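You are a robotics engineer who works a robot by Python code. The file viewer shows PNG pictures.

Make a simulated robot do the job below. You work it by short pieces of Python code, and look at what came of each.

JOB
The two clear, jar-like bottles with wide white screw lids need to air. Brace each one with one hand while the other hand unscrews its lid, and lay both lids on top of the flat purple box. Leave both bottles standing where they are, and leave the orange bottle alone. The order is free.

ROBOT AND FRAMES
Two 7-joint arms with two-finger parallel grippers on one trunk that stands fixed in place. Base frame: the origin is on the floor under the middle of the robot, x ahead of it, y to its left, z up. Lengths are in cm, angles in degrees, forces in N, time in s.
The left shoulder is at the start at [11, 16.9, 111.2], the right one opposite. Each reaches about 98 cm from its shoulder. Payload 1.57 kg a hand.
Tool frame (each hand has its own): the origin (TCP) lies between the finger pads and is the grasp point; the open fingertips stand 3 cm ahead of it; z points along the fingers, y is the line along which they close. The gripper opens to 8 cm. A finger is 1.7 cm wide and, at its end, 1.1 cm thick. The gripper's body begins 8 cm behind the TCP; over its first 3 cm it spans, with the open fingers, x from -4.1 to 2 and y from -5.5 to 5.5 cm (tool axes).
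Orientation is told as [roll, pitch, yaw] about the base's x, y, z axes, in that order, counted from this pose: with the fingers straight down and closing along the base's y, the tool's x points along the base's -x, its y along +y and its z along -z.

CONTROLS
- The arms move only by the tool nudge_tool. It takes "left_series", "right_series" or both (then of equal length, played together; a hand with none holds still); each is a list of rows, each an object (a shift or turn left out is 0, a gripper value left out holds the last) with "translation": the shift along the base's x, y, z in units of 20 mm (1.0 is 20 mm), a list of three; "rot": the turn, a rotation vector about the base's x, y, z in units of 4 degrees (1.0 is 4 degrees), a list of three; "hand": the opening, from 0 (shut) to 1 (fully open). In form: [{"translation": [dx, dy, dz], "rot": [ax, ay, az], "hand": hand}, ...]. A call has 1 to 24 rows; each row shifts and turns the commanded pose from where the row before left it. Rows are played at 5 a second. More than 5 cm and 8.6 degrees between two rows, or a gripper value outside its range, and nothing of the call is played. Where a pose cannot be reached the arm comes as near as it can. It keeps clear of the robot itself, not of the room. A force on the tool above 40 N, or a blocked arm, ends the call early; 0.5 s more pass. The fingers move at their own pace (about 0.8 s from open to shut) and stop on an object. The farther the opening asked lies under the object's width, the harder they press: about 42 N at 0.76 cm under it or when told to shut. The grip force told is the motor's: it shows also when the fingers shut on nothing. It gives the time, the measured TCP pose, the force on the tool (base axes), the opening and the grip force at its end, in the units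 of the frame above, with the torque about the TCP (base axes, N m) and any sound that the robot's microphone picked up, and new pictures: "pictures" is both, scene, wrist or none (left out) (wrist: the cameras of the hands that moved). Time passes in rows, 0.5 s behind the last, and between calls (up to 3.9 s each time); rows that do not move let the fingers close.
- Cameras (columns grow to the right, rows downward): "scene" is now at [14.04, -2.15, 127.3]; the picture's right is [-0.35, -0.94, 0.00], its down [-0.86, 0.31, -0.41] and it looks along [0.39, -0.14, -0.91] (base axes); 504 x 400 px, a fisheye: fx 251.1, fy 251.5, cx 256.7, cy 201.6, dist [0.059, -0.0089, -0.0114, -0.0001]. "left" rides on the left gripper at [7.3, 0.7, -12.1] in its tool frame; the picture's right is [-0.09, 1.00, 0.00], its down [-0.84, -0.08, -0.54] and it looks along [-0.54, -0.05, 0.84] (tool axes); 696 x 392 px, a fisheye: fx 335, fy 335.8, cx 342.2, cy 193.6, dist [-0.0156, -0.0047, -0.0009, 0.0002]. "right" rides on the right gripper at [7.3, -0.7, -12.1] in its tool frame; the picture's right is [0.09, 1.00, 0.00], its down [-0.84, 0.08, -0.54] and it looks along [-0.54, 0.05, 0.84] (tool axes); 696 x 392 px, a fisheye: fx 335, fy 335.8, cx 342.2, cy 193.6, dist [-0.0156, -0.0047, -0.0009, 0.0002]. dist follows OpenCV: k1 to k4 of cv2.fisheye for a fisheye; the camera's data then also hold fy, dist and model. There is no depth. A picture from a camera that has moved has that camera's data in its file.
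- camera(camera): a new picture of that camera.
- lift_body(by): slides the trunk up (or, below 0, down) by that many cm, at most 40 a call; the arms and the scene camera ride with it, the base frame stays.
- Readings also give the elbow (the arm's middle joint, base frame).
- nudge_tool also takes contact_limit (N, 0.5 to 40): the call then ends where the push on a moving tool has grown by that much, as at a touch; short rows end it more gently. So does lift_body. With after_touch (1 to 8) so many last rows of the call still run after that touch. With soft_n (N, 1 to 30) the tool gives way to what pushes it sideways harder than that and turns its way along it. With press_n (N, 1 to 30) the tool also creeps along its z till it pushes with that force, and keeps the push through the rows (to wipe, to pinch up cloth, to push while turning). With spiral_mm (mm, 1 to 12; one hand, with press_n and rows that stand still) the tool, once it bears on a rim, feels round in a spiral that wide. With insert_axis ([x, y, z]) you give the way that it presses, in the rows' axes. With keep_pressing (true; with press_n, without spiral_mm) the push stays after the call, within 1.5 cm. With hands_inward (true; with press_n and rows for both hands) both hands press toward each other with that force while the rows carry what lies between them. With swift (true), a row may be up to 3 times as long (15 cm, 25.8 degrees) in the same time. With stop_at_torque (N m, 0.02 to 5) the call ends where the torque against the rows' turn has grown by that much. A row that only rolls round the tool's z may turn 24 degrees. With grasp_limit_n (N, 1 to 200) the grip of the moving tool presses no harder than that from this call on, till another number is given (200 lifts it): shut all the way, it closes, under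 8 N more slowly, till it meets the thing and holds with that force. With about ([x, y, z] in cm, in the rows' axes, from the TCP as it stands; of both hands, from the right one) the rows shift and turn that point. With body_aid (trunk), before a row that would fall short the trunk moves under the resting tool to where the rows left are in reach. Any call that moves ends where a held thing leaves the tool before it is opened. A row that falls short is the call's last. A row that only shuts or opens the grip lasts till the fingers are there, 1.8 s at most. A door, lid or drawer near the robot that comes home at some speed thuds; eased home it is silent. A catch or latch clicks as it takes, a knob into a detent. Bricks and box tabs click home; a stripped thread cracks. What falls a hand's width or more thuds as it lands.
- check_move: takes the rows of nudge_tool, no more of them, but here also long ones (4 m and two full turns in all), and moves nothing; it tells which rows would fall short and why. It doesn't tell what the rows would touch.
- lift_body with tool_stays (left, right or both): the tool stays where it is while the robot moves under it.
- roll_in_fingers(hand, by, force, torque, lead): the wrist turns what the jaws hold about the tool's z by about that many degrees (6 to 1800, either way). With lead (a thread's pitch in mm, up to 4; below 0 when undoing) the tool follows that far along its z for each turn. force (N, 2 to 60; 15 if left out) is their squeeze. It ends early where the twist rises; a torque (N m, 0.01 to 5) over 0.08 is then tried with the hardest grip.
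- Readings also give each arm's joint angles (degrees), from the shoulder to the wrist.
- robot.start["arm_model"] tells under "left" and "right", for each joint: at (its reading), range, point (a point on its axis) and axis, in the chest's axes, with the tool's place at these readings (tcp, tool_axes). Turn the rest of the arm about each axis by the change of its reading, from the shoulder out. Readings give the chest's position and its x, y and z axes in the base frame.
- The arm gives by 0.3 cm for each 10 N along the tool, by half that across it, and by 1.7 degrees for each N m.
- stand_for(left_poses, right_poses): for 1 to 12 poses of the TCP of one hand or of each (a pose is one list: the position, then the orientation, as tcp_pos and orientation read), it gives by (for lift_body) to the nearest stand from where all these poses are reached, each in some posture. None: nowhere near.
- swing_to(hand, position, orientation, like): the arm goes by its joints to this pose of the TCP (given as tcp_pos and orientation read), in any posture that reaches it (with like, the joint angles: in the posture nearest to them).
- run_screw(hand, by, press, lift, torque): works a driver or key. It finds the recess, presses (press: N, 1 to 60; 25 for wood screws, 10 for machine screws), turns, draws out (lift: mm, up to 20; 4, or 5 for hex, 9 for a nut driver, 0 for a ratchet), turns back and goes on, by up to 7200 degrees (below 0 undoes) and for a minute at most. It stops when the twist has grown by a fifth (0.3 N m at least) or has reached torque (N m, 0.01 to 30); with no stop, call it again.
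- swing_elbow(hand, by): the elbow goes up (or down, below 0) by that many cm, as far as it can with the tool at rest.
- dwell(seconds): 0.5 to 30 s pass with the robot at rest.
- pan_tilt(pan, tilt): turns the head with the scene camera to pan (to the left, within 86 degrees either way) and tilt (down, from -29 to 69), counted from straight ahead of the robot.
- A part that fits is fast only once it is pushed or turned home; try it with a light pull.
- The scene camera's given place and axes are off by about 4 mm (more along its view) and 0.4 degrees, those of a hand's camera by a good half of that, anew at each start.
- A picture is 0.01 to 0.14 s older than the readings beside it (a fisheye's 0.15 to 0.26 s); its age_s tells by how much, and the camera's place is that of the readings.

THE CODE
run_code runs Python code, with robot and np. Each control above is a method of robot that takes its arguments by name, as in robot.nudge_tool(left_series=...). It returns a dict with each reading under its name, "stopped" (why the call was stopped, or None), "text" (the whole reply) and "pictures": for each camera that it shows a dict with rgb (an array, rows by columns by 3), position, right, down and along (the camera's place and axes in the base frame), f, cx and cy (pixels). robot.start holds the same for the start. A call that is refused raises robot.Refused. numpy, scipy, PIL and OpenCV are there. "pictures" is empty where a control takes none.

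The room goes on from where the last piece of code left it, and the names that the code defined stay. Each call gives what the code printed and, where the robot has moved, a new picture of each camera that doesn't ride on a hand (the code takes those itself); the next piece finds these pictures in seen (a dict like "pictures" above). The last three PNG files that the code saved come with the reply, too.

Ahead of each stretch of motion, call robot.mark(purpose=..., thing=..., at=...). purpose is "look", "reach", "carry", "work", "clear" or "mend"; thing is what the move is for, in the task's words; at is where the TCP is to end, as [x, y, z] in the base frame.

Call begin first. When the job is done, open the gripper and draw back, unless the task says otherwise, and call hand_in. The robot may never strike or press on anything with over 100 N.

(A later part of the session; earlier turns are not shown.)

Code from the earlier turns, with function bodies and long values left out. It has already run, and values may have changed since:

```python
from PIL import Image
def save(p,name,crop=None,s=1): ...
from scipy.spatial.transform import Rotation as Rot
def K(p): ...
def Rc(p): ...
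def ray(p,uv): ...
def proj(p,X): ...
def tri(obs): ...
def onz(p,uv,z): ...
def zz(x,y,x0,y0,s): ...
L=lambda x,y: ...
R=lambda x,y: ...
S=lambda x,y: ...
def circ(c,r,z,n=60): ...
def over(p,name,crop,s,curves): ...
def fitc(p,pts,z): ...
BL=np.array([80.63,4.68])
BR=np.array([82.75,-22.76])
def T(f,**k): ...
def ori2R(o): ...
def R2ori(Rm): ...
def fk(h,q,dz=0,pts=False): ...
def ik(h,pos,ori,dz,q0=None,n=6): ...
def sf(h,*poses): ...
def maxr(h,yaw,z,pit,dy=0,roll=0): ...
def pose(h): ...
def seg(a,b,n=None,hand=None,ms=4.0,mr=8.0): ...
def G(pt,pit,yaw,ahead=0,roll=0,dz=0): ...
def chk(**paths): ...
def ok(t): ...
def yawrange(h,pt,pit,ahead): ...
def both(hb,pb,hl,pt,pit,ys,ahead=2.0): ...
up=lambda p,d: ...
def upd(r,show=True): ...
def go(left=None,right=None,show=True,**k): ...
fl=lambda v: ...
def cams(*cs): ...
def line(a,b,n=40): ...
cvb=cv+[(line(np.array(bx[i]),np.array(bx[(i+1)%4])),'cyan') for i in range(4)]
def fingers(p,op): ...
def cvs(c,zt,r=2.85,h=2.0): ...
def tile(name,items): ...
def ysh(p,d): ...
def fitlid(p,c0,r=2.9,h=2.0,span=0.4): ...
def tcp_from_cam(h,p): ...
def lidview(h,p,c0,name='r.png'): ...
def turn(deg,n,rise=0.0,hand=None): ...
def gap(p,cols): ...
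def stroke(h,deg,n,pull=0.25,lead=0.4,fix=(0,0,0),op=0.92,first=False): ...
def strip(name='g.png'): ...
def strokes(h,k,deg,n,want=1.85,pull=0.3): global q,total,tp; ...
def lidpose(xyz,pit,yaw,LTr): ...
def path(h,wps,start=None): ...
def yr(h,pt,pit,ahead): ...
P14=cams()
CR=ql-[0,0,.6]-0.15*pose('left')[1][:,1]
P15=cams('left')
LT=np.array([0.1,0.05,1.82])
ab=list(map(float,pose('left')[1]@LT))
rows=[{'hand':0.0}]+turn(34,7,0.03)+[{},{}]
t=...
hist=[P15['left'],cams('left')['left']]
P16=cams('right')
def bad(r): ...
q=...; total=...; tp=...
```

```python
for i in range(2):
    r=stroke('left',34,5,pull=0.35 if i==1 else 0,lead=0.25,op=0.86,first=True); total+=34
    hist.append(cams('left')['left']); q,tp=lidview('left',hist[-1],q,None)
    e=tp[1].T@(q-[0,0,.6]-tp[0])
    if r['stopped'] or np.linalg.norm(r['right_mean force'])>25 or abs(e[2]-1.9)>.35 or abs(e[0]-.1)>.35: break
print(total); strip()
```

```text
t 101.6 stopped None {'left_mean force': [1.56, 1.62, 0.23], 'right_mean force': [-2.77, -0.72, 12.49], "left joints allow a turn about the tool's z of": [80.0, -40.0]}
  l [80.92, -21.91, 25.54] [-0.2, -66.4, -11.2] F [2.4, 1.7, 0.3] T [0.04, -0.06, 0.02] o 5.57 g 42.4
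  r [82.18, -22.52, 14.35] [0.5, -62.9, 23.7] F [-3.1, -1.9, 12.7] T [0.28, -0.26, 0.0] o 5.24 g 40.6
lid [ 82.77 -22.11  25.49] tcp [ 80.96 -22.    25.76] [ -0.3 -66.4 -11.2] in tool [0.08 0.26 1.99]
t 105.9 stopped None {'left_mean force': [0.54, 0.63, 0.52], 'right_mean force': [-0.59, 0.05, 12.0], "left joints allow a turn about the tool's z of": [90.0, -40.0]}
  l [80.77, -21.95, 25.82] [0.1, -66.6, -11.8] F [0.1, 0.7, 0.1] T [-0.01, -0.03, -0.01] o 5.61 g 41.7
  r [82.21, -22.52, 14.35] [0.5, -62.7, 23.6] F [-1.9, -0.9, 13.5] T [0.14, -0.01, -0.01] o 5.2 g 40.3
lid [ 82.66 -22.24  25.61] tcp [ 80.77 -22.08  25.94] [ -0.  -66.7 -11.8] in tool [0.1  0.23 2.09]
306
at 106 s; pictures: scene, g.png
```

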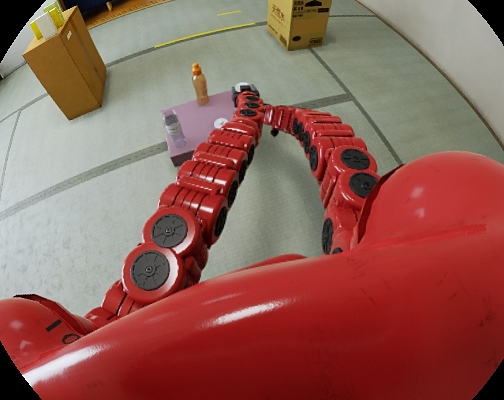

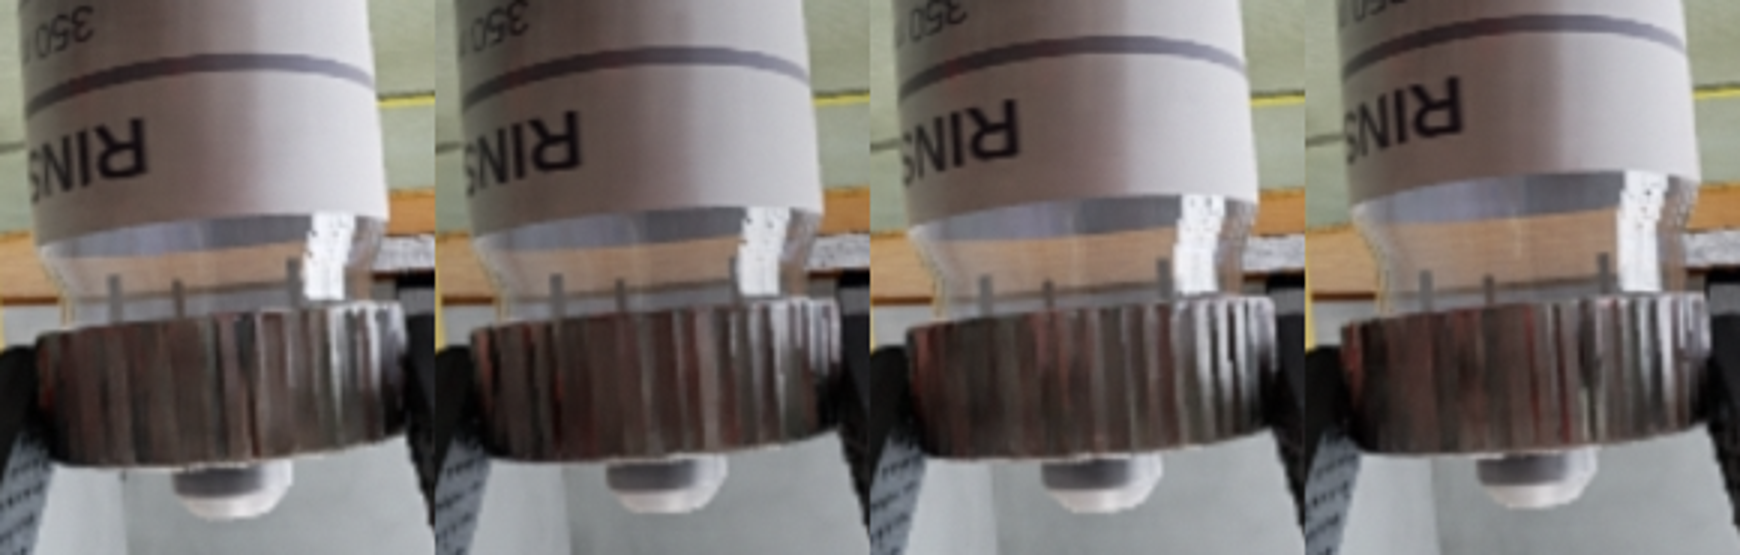

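```python
LTl=tp[1].T@(q-[0,0,1.9]-tp[0]); LTl[1]=0; print(LTl)
robot.mark(purpose='carry',thing='white lid of the right clear bottle',at=fl(lidpose([80.1,-4.9,8.0],-66.5,-12,LTl)[0]))
r=go(left=[{'translation':[0,0,0.2]}]*2+[{'translation':[0,0,0.25]}]*4,contact_limit=8)
P17=cams('left'); save(P17['left'],'l.png',s=1.5)
ls=path('left',[(lidpose([81,-14,26],-66.5,-12,LTl),4),(lidpose([80.2,-7.5,21.5],-66.5,-12,LTl),3),(lidpose([80.1,-5.2,16],-66.5,-12,LTl),3),(lidpose([80.1,-4.9,12],-66.5,-12,LTl),3),(lidpose([80.1,-4.9,9.7],-66.5,-12,LTl),3)])
pr=pose('right')
rs=[{'translation':[0,0,0.1]},{},{'hand':1.0},{},{},{},{}]+path('right',[((pr[0]-3.5*pr[1][:,2],pr[1]),3),((pr[0]-14*pr[1][:,2],pr[1]),6)])
print(robot.check_move(left_series=ls+[{'translation':[0,0,-.6]}]*2,right_series=rs+[{}]*2)['text'],len(ls),len(rs))
```

```text
[1.29796139 0.         2.60793164]
t 108.3 stopped None {"left joints allow a turn about the tool's z of": [100.0, -300.0]}
  l [80.93, -21.93, 28.7] [0.1, -66.5, -11.4] F [0.3, -0.7, -0.5] T [0.0, 0.0, 0.0] o 5.61 g 42.2
  r [82.23, -22.5, 14.35] [0.1, -62.6, 23.9] F [-1.0, -0.9, 13.1] T [0.1, -0.02, 0.0] o 5.2 g 40.3
every row is in reach 16 16
at 108 s; pictures: scene, l.png
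```

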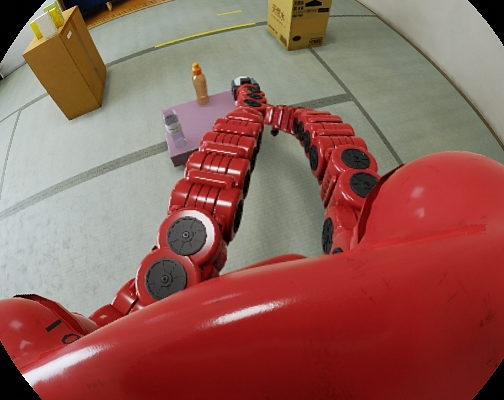

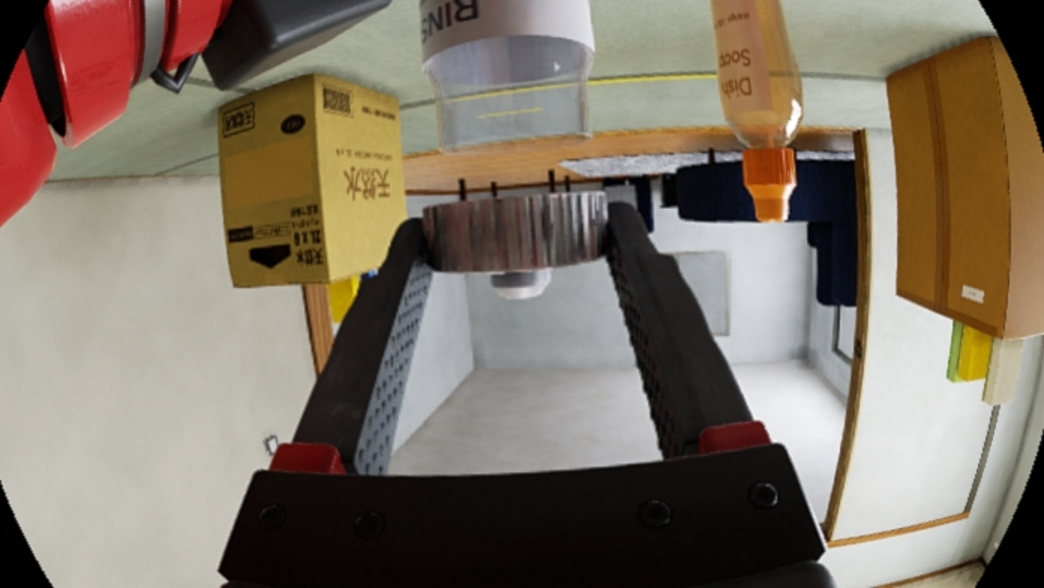

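```python
r=go(left=ls,right=rs)
P18=cams(); save(P18['left'],'l.png',s=1.5); save(P18['right'],'r.png',s=2)
```

```text
t 115.7 stopped None {"left joints allow a turn about the tool's z of": [0.0, -310.0], "right joints allow a turn about the tool's z of": [0.0, -300.0]}
  l [78.22, -4.52, 11.9] [-0.4, -66.3, -11.6] F [-0.5, 0.8, -0.5] T [-0.02, 0.0, -0.02] o 5.61 g 41.9
  r [70.81, -27.4, 21.15] [0.2, -62.1, 24.0] F [-0.6, 0.2, -1.0] T [0.04, -0.04, -0.02] o 8.0 g 0.0
at 116 s; pictures: scene, l.png, r.png
```

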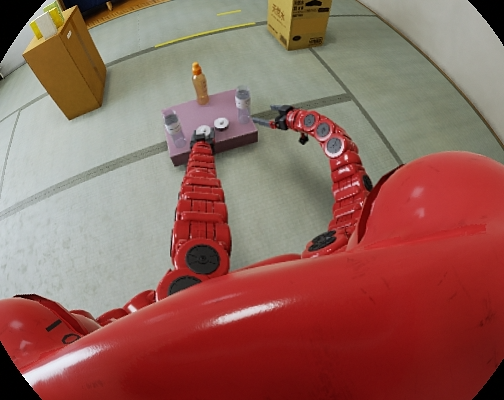

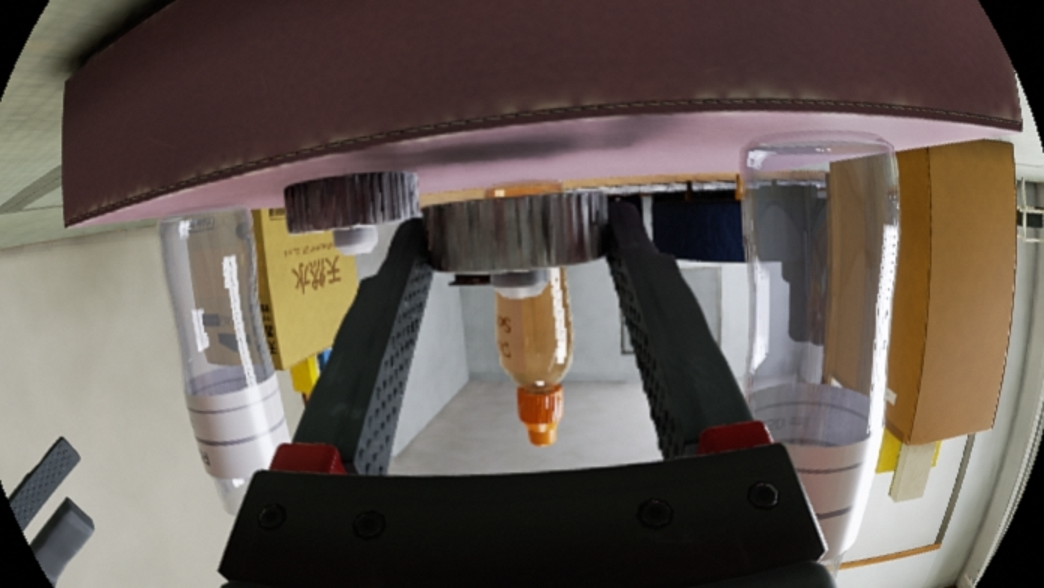

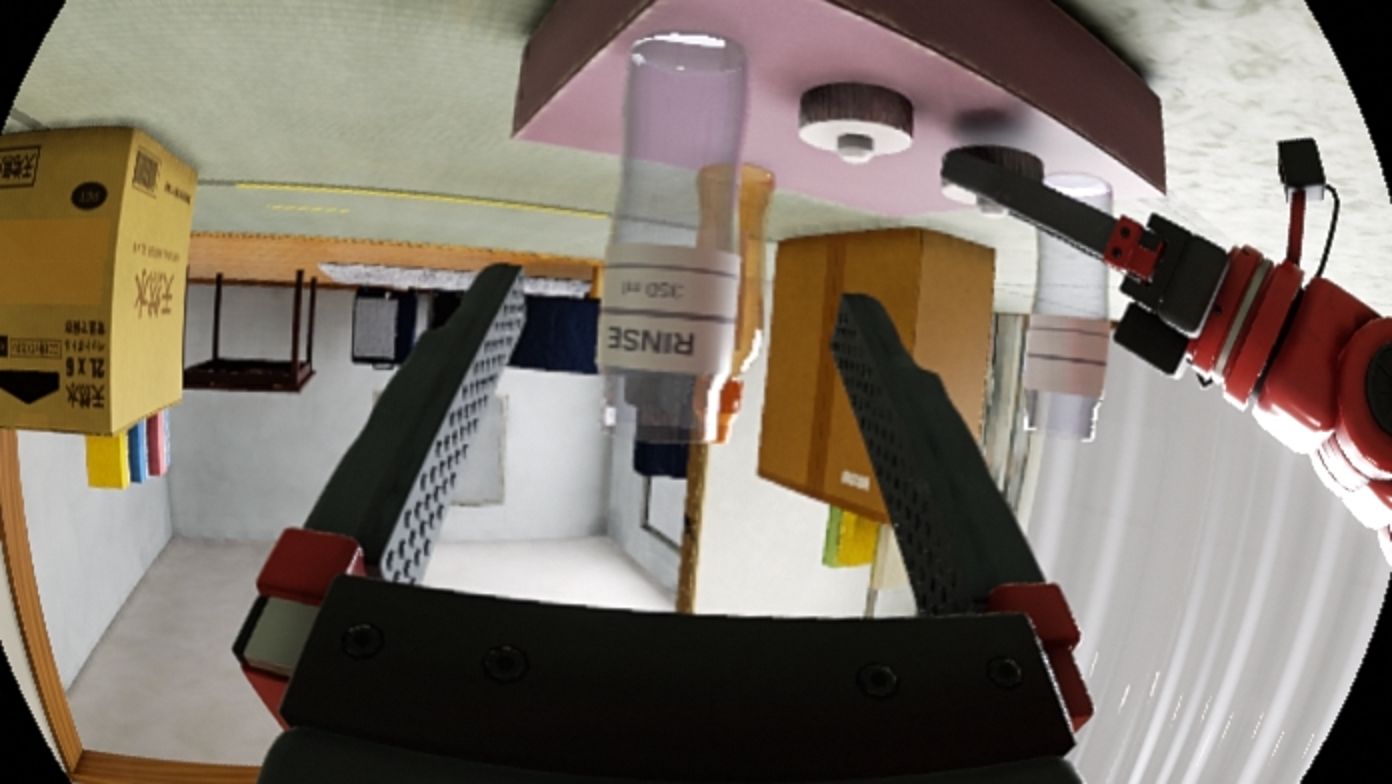

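```python
rows=[{'translation':[0.05,0,-0.2]}]*3+[{'translation':[0,0,-0.1]}]*8
print(robot.check_move(left_series=rows)['text'][:200])
r=go(left=rows,contact_limit=3)
P19=cams(); save(P19['left'],'l.png',(150,60,560,260),3); save(P19['right'],'r.png',(380,10,600,130),5)
```

```text
every row is in reach
t 117.6 stopped stopped in row 7 (left hand): the force on the tool changed by as much as was asked; the commanded pose now lies on the row's line, as far along as the tool got {"left joints allow a turn about the tool's z of": [180.0, -290.0], 'stopped in row 7 (left hand)': "the force on the tool changed by as much as was asked; the commanded pose now lies on the row's line, as far along as the tool got"}
  l [78.65, -4.49, 10.38] [-0.1, -66.5, -12.0] F [-0.5, -0.1, 5.4] T [0.08, 0.05, -0.01] o 5.61 g 41.7
  r [70.8, -27.43, 21.16] [0.2, -62.1, 24.0] F [-0.3, -0.2, 0.8] T [0.03, -0.03, 0.03] o 8.0 g 0.1
at 118 s; pictures: scene, l.png, r.png
```

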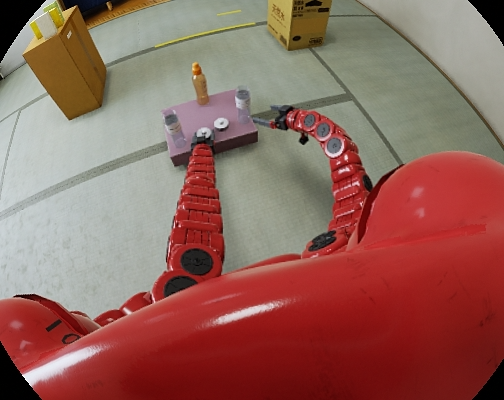

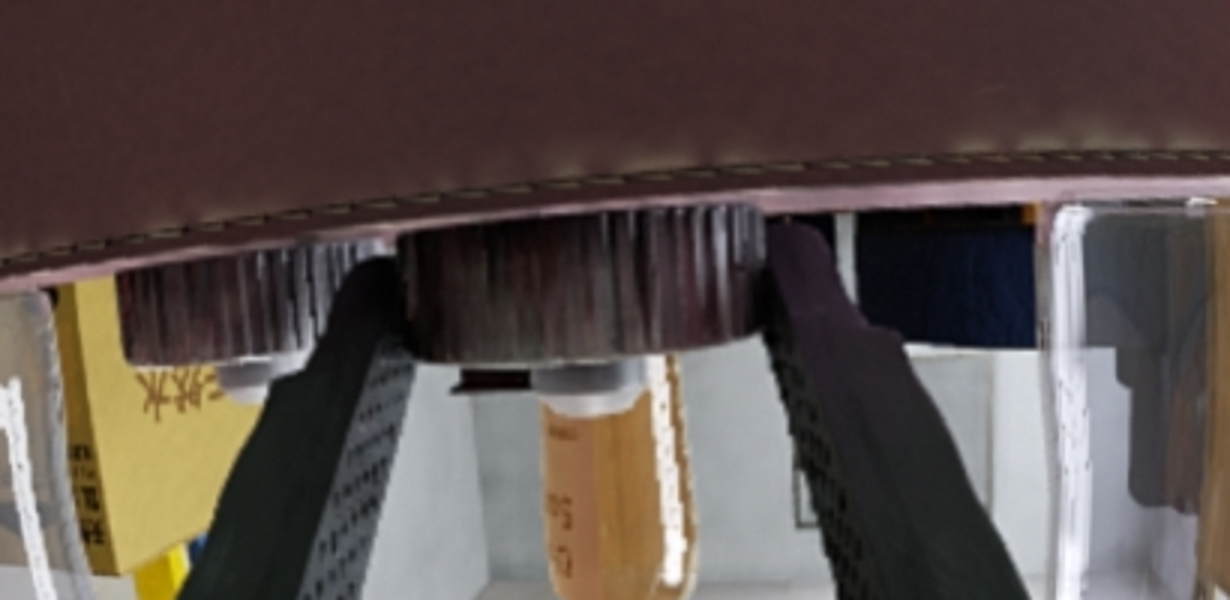

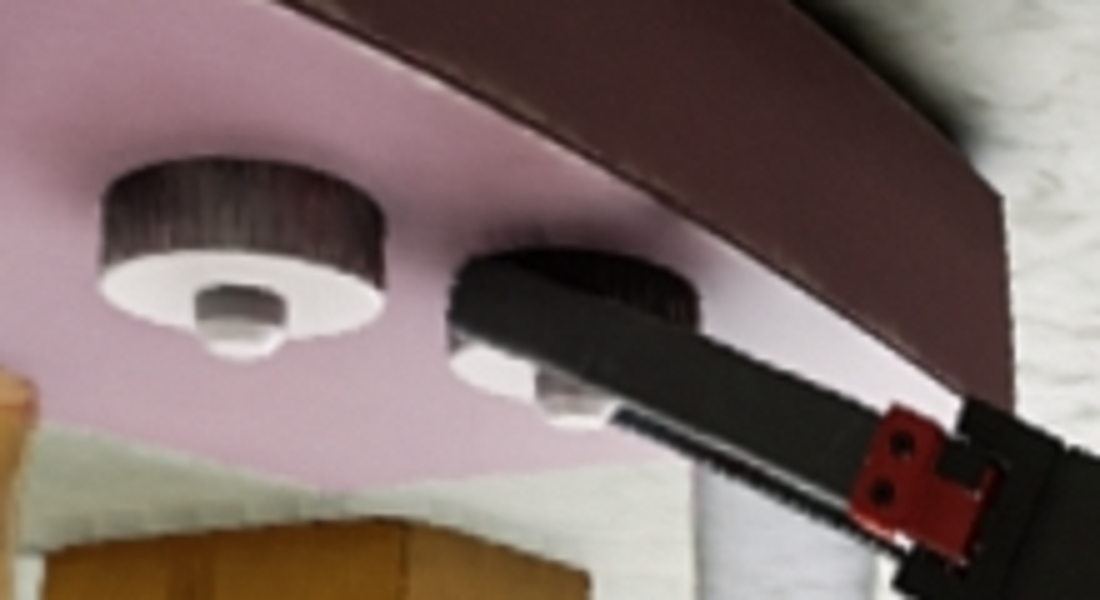

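```python
p0=pose('left')
for end in (G([68.5,-2,21],-60,-18),G([69.5,-2,20],-55,-25),G([71,-2.5,20],-60,-18)):
    ls=[{'hand':0.87}]+path('left',[((p0[0]+[-1.5,0.3,2.2],p0[1]),2),((p0[0]+[-5,1.0,5.5],p0[1]),3),(end,4)])
    for x in ls[6:]: x['hand']=1.0
    t=robot.check_move(left_series=ls)['text']; print(t[:200])
    if ok(t): break
if ok(t):
    robot.mark(purpose='clear',thing='white lid of the right clear bottle',at=fl(end[0]))
    r=go(left=ls)
    P20=cams()
    fin=lambda a,b:[(circ(a,2.75,21.8),'red'),(circ(a,2.6,8.6),'green'),(circ(b,2.75,21.8),'red'),(circ(b,2.6,8.6),'green')]
    over(P20['left'],'l.png',(0,0,696,392),2,fin([80.62,4.75],[82.75,-22.5]))
    over(P20['right'],'r.png',(0,0,696,392),2,fin([80.8,4.5],[82.89,-22.57]))
    over(P20['scene'],'s.png',(145,50,285,180),7,cvb[8:])
```

```text
left hand would fall short: row 7, 8, 9, 10 (row 7: joint 3, 4 at its end (1 is at the shoulder); short by 0.8 cm and 1.0 degrees; the last pose is in reach with the trunk moved by 10.0 cm; with body_
left hand would fall short: row 7, 8, 9, 10 (row 7: joint 3, 4 at its end (1 is at the shoulder); short by 0.6 cm and 1.0 degrees; the last pose is in reach with the trunk moved by 5.0 cm; with body_a
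left hand would fall short: row 8, 9, 10 (row 8: joint 3, 4 at its end (1 is at the shoulder); short by 1.5 cm and 2.0 degrees; the last pose is in reach with the trunk moved by 5.0 cm; with body_aid
at 118 s; pictures: scene
```

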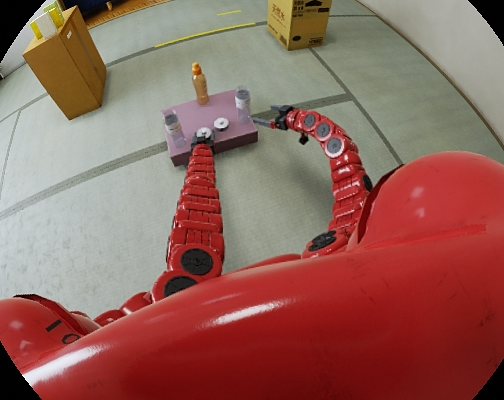

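```python
ls=[{'hand':0.87}]+path('left',[((p0[0]+[-1.5,0.2,2.2],p0[1]),2),((p0[0]+[-4.8,0.4,5.3],p0[1]),3)])
t=robot.check_move(left_series=ls)['text']; print(t[:200])
if ok(t):
    robot.mark(purpose='clear',thing='white lid of the right clear bottle',at=fl(p0[0]+[-4.8,0.4,25.3]))
    r=go(left=ls)
    P20=cams()
    if not r['stopped'] and r['left_opening']>6.5 and abs(r['left_tcp_pos'][1]+4.1)<1.2:
        r=upd(robot.lift_body(by=20))
    P21=cams()
    fin=lambda a,b:[(circ(a,2.75,21.8),'red'),(circ(a,2.6,8.6),'green'),(circ(b,2.75,21.8),'red'),(circ(b,2.6,8.6),'green')]
    over(P20['left'],'l.png',(0,0,696,392),2,fin([80.62,4.75],[82.75,-22.5]))
    over(P21['right'],'r.png',(0,0,696,392),2,fin([80.8,4.5],[82.89,-22.57]))
    over(P21['scene'],'s.png',(160,90,280,200),8,cvb[8:]+[(circ(BL,2.6,7.2),'green'),(circ(BR,2.6,7.2),'green'),(circ([100.8,-9.2],2.8,7.5),'green')])
```

```text
every row is in reach
t 120.0 stopped None {"left joints allow a turn about the tool's z of": [30.0, -160.0]}
  l [73.76, -4.07, 15.36] [-0.1, -66.6, -12.0] F [-1.0, 0.2, 0.5] T [-0.01, 0.02, 0.04] o 6.97 g 0.0
  r [70.66, -27.59, 20.85] [0.3, -62.1, 24.0] F [0.7, -0.6, 0.4] T [0.0, 0.02, 0.0] o 8.0 g 0.2
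t 123.2 stopped None {}
  l [73.78, -3.98, 35.29] [0.0, -66.5, -12.1] F [0.1, -0.3, 0.0] T [-0.01, -0.01, -0.01] o 6.97 g 0.1
  r [70.78, -27.6, 40.84] [0.2, -62.1, 24.0] F [0.5, -0.3, -0.7] T [0.04, 0.04, 0.02] o 8.0 g 0.0
at 123 s; pictures: scene, l.png, r.png, s.png
```

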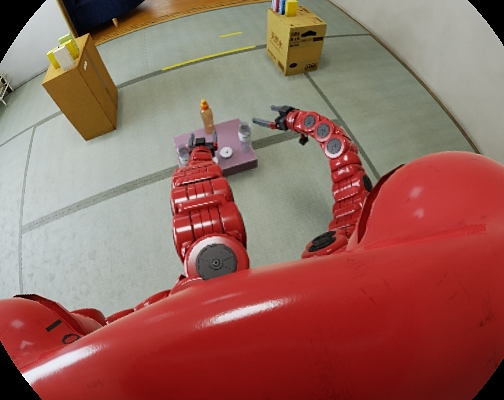

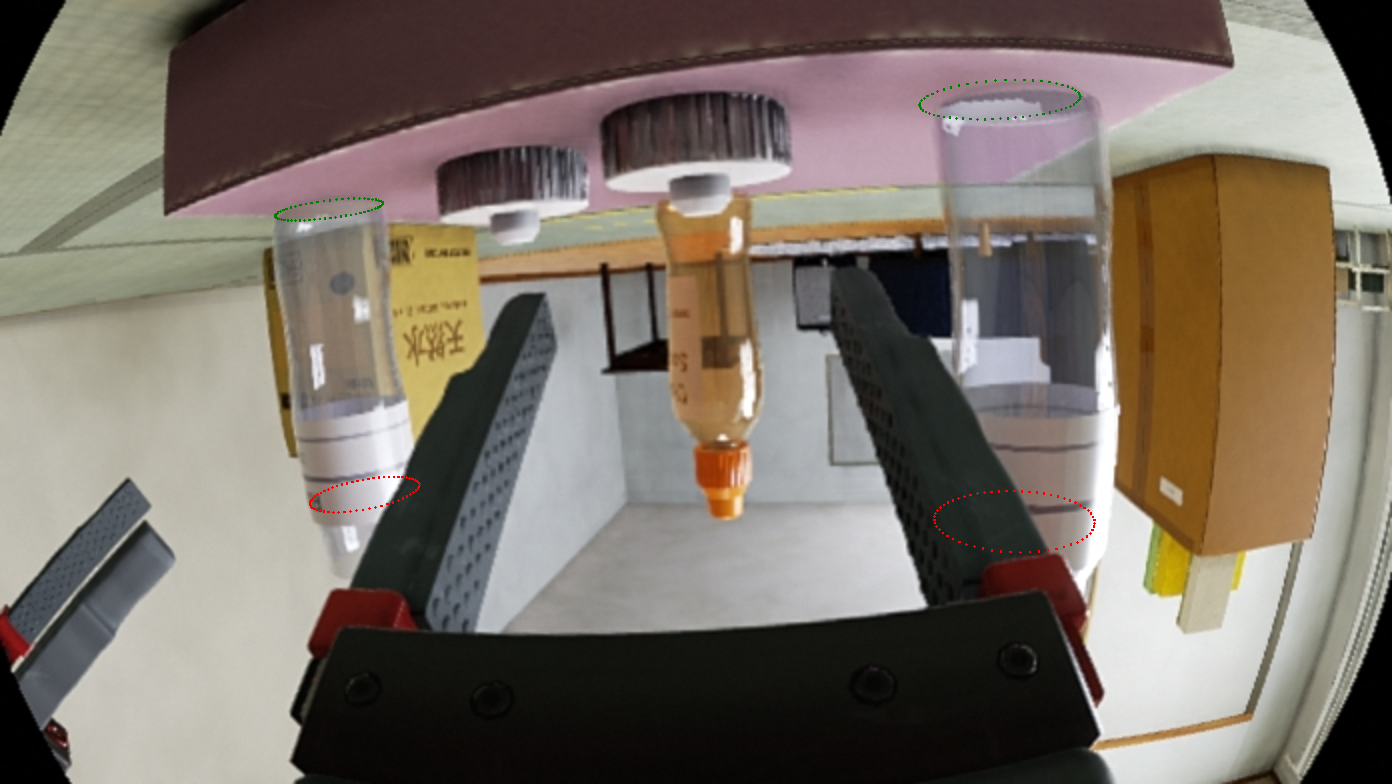

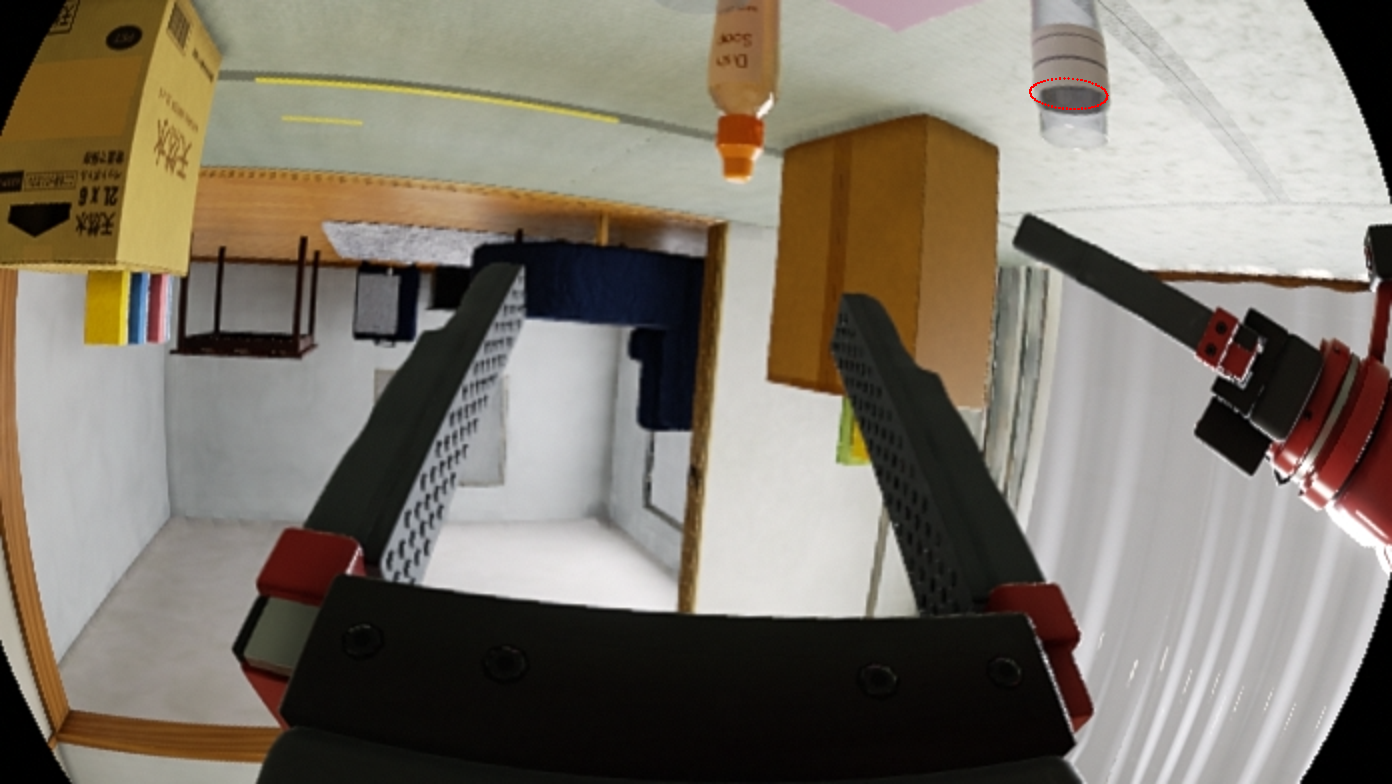

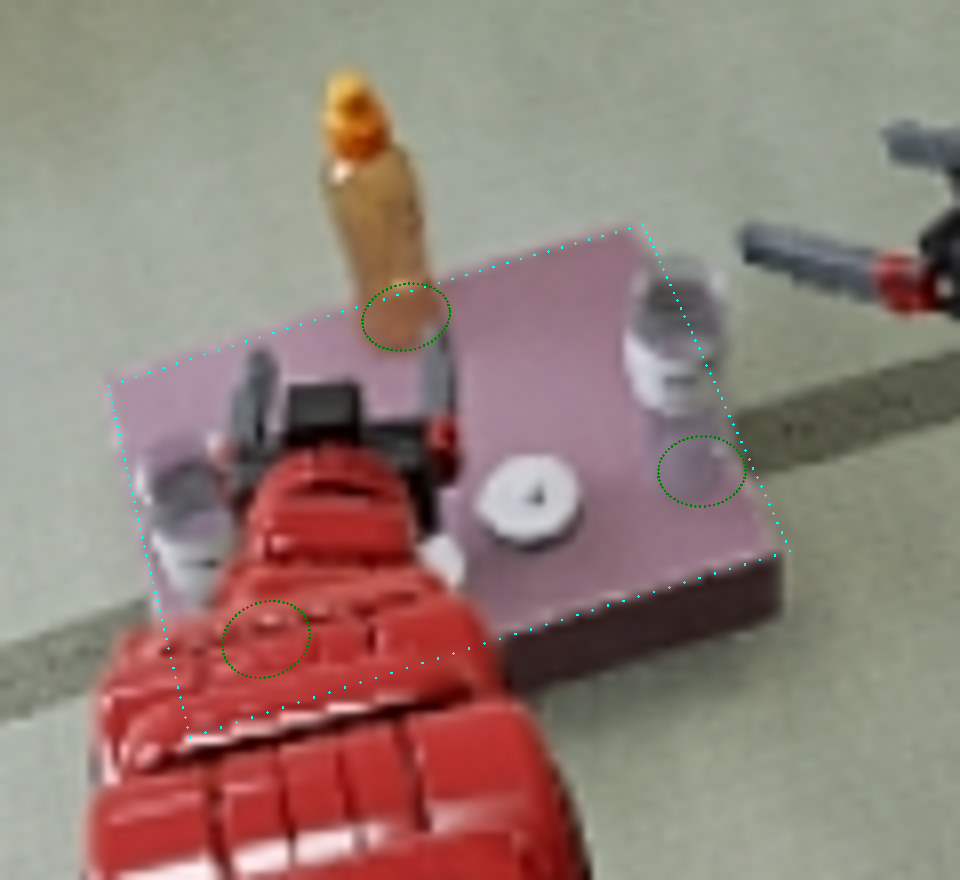

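Request:
hand_in()

```text
Handed in.
```

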